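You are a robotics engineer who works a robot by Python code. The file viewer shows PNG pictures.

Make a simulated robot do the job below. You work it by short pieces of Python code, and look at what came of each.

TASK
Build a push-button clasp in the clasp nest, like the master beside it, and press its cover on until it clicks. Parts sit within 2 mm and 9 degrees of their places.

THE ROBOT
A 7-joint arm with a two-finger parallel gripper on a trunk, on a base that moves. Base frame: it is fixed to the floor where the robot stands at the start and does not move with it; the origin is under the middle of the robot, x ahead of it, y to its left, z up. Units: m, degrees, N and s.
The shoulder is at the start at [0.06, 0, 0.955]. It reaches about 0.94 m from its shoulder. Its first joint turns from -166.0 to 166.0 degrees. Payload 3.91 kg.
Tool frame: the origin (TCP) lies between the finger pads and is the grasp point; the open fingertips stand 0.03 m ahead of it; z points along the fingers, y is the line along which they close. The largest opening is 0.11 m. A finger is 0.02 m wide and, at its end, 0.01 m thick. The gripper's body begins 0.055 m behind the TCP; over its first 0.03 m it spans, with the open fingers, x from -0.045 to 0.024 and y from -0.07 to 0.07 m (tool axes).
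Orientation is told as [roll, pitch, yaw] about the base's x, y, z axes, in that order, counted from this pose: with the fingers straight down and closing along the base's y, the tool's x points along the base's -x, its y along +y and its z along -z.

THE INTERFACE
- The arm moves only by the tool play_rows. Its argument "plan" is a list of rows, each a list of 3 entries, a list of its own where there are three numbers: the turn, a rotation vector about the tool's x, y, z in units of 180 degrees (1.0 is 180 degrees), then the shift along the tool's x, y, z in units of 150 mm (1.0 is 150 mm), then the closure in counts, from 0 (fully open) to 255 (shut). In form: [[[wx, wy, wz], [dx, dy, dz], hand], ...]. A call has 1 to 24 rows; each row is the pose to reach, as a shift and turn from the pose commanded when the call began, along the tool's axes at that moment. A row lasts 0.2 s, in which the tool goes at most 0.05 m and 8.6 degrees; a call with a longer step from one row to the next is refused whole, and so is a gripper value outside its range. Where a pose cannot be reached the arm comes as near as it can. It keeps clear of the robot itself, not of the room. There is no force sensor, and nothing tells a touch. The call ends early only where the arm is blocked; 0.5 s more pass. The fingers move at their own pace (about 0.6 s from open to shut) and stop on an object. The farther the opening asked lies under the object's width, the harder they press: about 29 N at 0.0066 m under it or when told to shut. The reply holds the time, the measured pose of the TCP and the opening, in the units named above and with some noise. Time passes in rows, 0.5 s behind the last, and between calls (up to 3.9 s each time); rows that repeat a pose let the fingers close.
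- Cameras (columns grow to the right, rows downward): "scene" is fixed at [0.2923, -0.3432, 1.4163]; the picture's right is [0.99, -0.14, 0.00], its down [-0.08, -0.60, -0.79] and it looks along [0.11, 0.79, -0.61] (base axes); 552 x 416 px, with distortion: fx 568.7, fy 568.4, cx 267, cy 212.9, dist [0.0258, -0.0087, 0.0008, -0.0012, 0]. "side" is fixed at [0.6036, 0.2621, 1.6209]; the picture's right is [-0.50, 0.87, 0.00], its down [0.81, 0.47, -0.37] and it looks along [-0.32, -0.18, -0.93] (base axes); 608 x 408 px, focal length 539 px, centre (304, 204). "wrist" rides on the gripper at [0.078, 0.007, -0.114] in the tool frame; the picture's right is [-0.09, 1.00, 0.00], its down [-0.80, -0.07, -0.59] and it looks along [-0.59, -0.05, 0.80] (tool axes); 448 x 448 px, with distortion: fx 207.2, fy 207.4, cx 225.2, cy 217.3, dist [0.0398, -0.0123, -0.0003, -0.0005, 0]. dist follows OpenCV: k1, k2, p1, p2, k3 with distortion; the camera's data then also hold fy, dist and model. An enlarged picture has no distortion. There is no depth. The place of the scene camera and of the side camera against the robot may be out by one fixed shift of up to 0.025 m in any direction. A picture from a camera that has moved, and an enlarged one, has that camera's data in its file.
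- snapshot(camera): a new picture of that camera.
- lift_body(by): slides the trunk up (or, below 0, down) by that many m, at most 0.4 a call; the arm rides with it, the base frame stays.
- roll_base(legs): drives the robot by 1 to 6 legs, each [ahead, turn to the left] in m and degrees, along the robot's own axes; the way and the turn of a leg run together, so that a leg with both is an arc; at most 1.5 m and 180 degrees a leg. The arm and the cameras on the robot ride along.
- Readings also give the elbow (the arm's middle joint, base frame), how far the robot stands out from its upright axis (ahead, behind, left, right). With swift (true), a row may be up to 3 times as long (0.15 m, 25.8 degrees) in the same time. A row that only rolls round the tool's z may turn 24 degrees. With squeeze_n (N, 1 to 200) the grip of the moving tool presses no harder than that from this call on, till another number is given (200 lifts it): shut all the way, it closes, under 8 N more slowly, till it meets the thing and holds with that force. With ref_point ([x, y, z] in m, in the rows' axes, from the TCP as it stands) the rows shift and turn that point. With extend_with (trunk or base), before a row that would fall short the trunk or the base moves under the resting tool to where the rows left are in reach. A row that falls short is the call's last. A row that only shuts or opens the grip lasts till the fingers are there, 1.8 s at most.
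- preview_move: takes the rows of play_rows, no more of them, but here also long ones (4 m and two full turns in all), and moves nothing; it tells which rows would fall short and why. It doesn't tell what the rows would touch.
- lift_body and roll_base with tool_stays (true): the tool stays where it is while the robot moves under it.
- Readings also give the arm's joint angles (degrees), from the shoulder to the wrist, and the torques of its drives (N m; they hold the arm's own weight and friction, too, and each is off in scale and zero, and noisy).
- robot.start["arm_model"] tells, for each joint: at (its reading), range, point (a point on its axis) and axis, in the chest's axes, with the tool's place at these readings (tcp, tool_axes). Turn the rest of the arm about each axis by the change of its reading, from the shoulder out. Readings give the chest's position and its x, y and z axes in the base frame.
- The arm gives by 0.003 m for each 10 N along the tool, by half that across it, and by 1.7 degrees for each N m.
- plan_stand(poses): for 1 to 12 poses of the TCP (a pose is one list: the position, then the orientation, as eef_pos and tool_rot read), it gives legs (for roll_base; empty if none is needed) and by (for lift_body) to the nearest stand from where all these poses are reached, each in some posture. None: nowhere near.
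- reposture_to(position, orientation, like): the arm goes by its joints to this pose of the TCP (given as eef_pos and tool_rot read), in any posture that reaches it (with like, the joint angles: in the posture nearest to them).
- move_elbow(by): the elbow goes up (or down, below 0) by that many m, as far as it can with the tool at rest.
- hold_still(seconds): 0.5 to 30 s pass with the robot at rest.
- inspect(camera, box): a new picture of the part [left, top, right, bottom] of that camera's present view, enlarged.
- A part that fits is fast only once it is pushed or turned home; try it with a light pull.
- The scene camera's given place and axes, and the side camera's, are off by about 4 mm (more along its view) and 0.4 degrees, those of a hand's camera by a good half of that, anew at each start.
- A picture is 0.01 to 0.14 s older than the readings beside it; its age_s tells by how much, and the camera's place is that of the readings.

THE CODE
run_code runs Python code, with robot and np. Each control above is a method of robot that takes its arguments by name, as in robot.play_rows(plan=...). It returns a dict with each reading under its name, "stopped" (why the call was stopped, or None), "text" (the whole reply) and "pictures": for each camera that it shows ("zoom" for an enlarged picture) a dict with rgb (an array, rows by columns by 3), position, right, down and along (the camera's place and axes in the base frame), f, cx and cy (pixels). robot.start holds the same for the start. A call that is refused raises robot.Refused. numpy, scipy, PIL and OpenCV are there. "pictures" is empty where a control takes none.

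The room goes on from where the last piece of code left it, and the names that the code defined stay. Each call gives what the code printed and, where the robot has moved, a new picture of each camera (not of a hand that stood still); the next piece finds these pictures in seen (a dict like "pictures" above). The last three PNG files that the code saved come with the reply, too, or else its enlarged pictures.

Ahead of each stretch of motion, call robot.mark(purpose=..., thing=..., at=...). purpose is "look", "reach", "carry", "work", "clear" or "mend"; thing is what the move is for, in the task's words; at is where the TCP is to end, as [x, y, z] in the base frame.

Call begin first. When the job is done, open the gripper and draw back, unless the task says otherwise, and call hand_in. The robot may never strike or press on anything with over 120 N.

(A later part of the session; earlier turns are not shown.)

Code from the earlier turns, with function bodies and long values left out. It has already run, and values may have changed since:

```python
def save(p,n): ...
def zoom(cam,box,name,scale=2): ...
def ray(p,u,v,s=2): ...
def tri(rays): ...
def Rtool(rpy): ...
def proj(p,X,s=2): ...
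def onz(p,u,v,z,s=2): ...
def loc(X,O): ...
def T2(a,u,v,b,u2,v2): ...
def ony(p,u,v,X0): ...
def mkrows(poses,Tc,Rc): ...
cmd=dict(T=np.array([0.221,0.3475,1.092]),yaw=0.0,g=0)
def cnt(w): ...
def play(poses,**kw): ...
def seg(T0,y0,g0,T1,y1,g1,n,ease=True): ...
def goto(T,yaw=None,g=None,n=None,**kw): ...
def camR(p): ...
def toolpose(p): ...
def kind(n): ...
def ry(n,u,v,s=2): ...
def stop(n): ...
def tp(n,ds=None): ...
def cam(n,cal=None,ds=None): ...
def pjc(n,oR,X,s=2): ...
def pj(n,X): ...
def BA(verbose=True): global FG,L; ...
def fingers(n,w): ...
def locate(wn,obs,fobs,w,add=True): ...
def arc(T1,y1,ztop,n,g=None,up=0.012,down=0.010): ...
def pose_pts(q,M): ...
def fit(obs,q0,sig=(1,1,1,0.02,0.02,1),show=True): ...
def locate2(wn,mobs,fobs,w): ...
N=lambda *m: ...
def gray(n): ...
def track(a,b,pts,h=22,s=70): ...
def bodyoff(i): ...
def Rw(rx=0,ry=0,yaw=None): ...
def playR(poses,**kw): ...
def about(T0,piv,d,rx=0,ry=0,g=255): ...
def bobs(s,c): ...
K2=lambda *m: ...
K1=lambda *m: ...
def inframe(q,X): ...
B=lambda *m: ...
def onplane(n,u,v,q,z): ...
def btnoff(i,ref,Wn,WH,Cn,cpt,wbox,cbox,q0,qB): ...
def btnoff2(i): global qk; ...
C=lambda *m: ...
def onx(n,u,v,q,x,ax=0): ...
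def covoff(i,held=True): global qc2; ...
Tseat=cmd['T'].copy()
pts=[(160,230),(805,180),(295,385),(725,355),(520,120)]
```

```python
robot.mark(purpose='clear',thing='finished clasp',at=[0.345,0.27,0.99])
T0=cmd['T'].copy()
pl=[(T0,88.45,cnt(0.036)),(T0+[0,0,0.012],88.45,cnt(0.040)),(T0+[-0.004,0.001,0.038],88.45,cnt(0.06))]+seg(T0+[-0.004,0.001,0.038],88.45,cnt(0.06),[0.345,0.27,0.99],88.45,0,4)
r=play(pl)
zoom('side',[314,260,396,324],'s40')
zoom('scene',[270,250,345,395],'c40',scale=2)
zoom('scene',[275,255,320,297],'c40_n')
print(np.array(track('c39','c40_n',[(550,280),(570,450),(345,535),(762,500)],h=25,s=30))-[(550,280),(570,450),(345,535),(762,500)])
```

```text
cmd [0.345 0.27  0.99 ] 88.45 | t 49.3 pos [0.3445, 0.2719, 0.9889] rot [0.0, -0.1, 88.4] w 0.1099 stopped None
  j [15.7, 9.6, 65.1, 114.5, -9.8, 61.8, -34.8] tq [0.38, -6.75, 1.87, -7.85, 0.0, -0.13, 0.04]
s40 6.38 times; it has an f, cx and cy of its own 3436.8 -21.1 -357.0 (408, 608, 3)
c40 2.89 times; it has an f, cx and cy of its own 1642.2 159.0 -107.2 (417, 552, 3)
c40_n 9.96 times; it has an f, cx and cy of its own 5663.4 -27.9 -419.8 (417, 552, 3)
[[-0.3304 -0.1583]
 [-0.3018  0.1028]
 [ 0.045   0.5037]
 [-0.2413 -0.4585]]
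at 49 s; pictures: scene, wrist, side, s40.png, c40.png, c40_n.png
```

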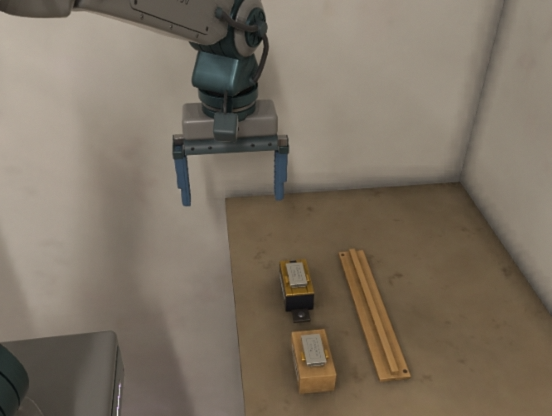

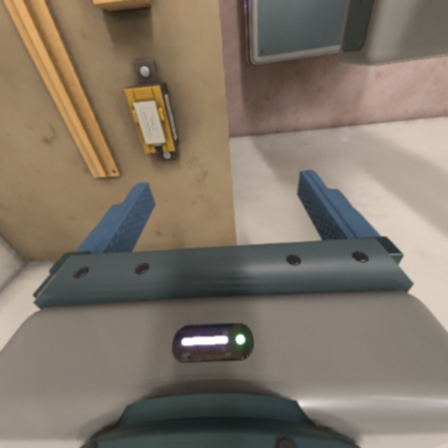

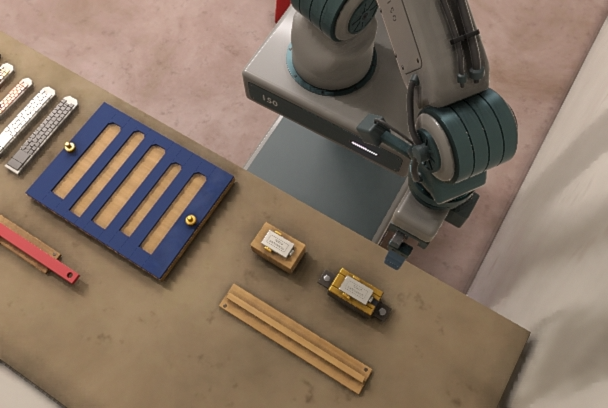

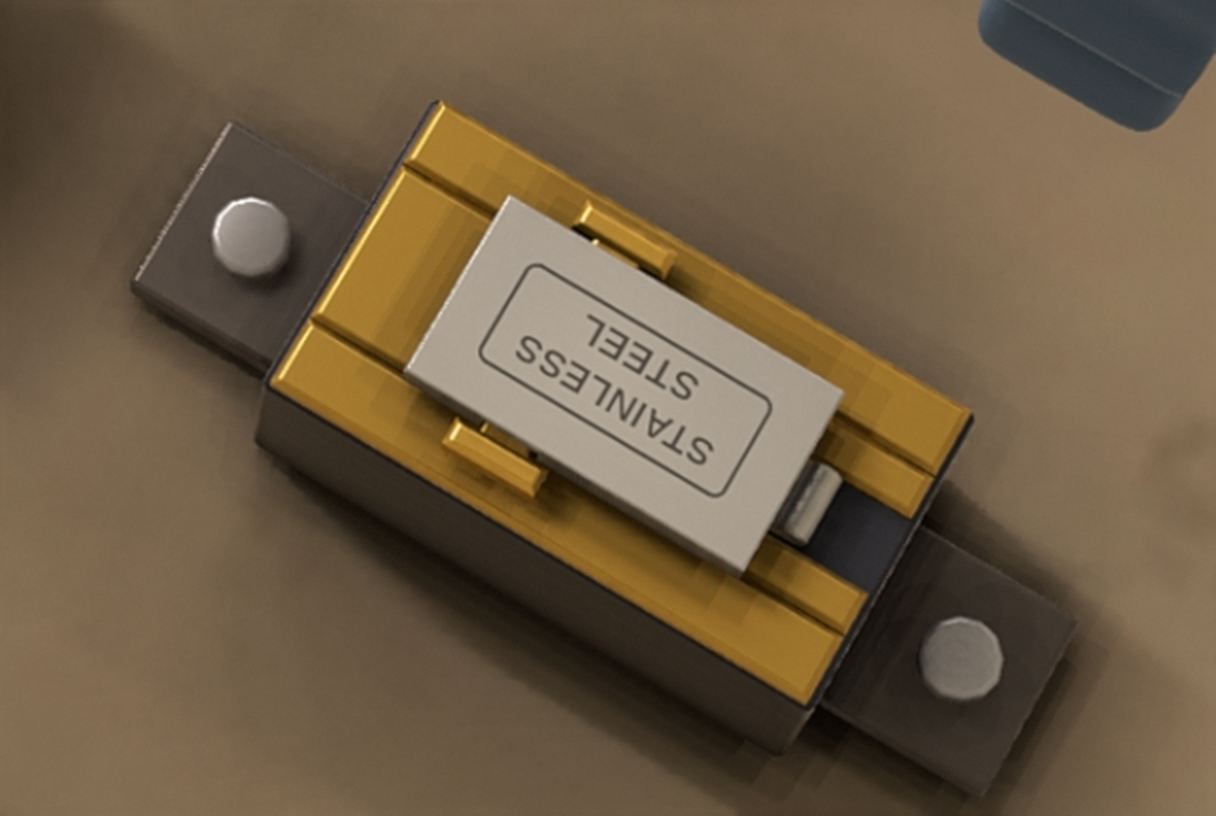

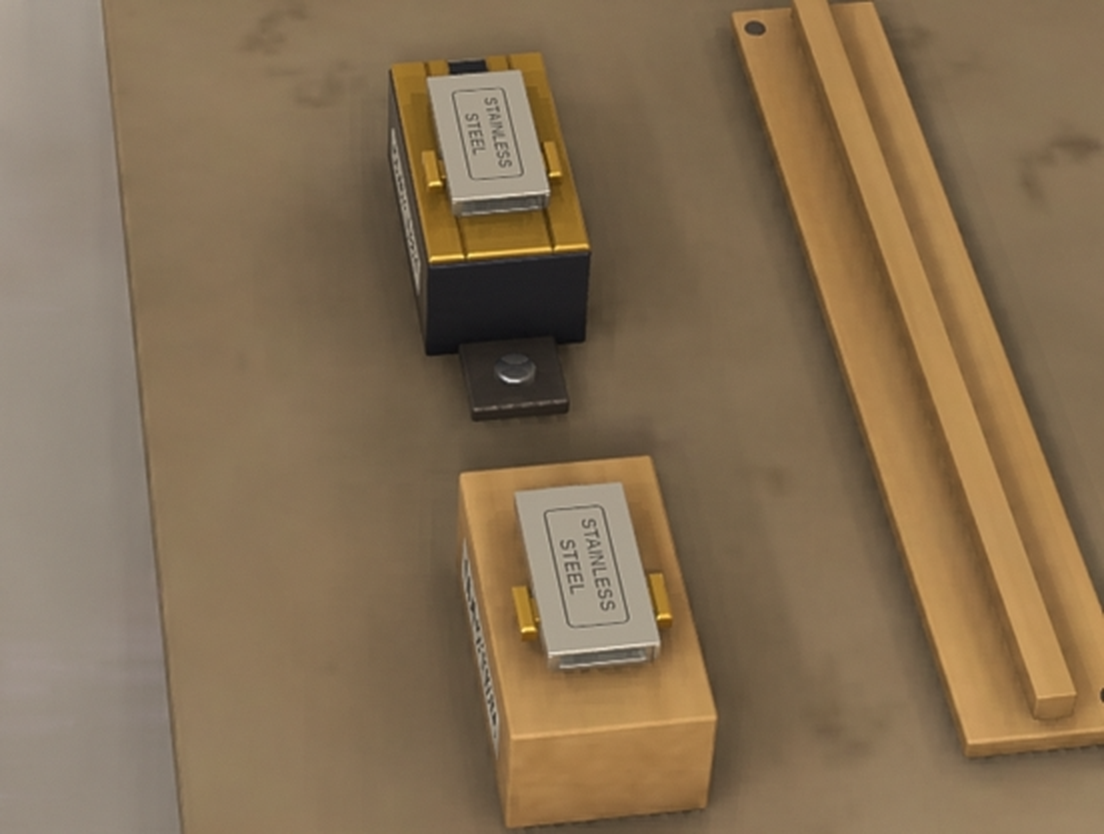

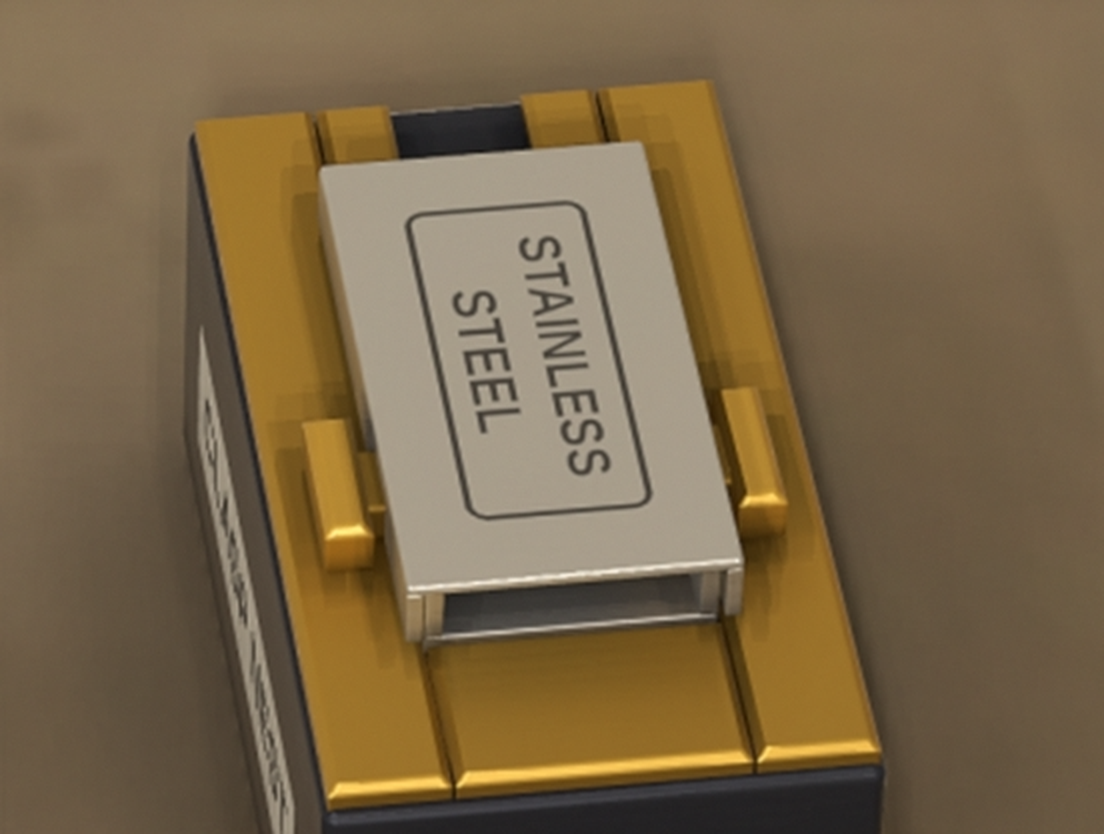

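Request:
hand_in()

```text
Handed in.
```

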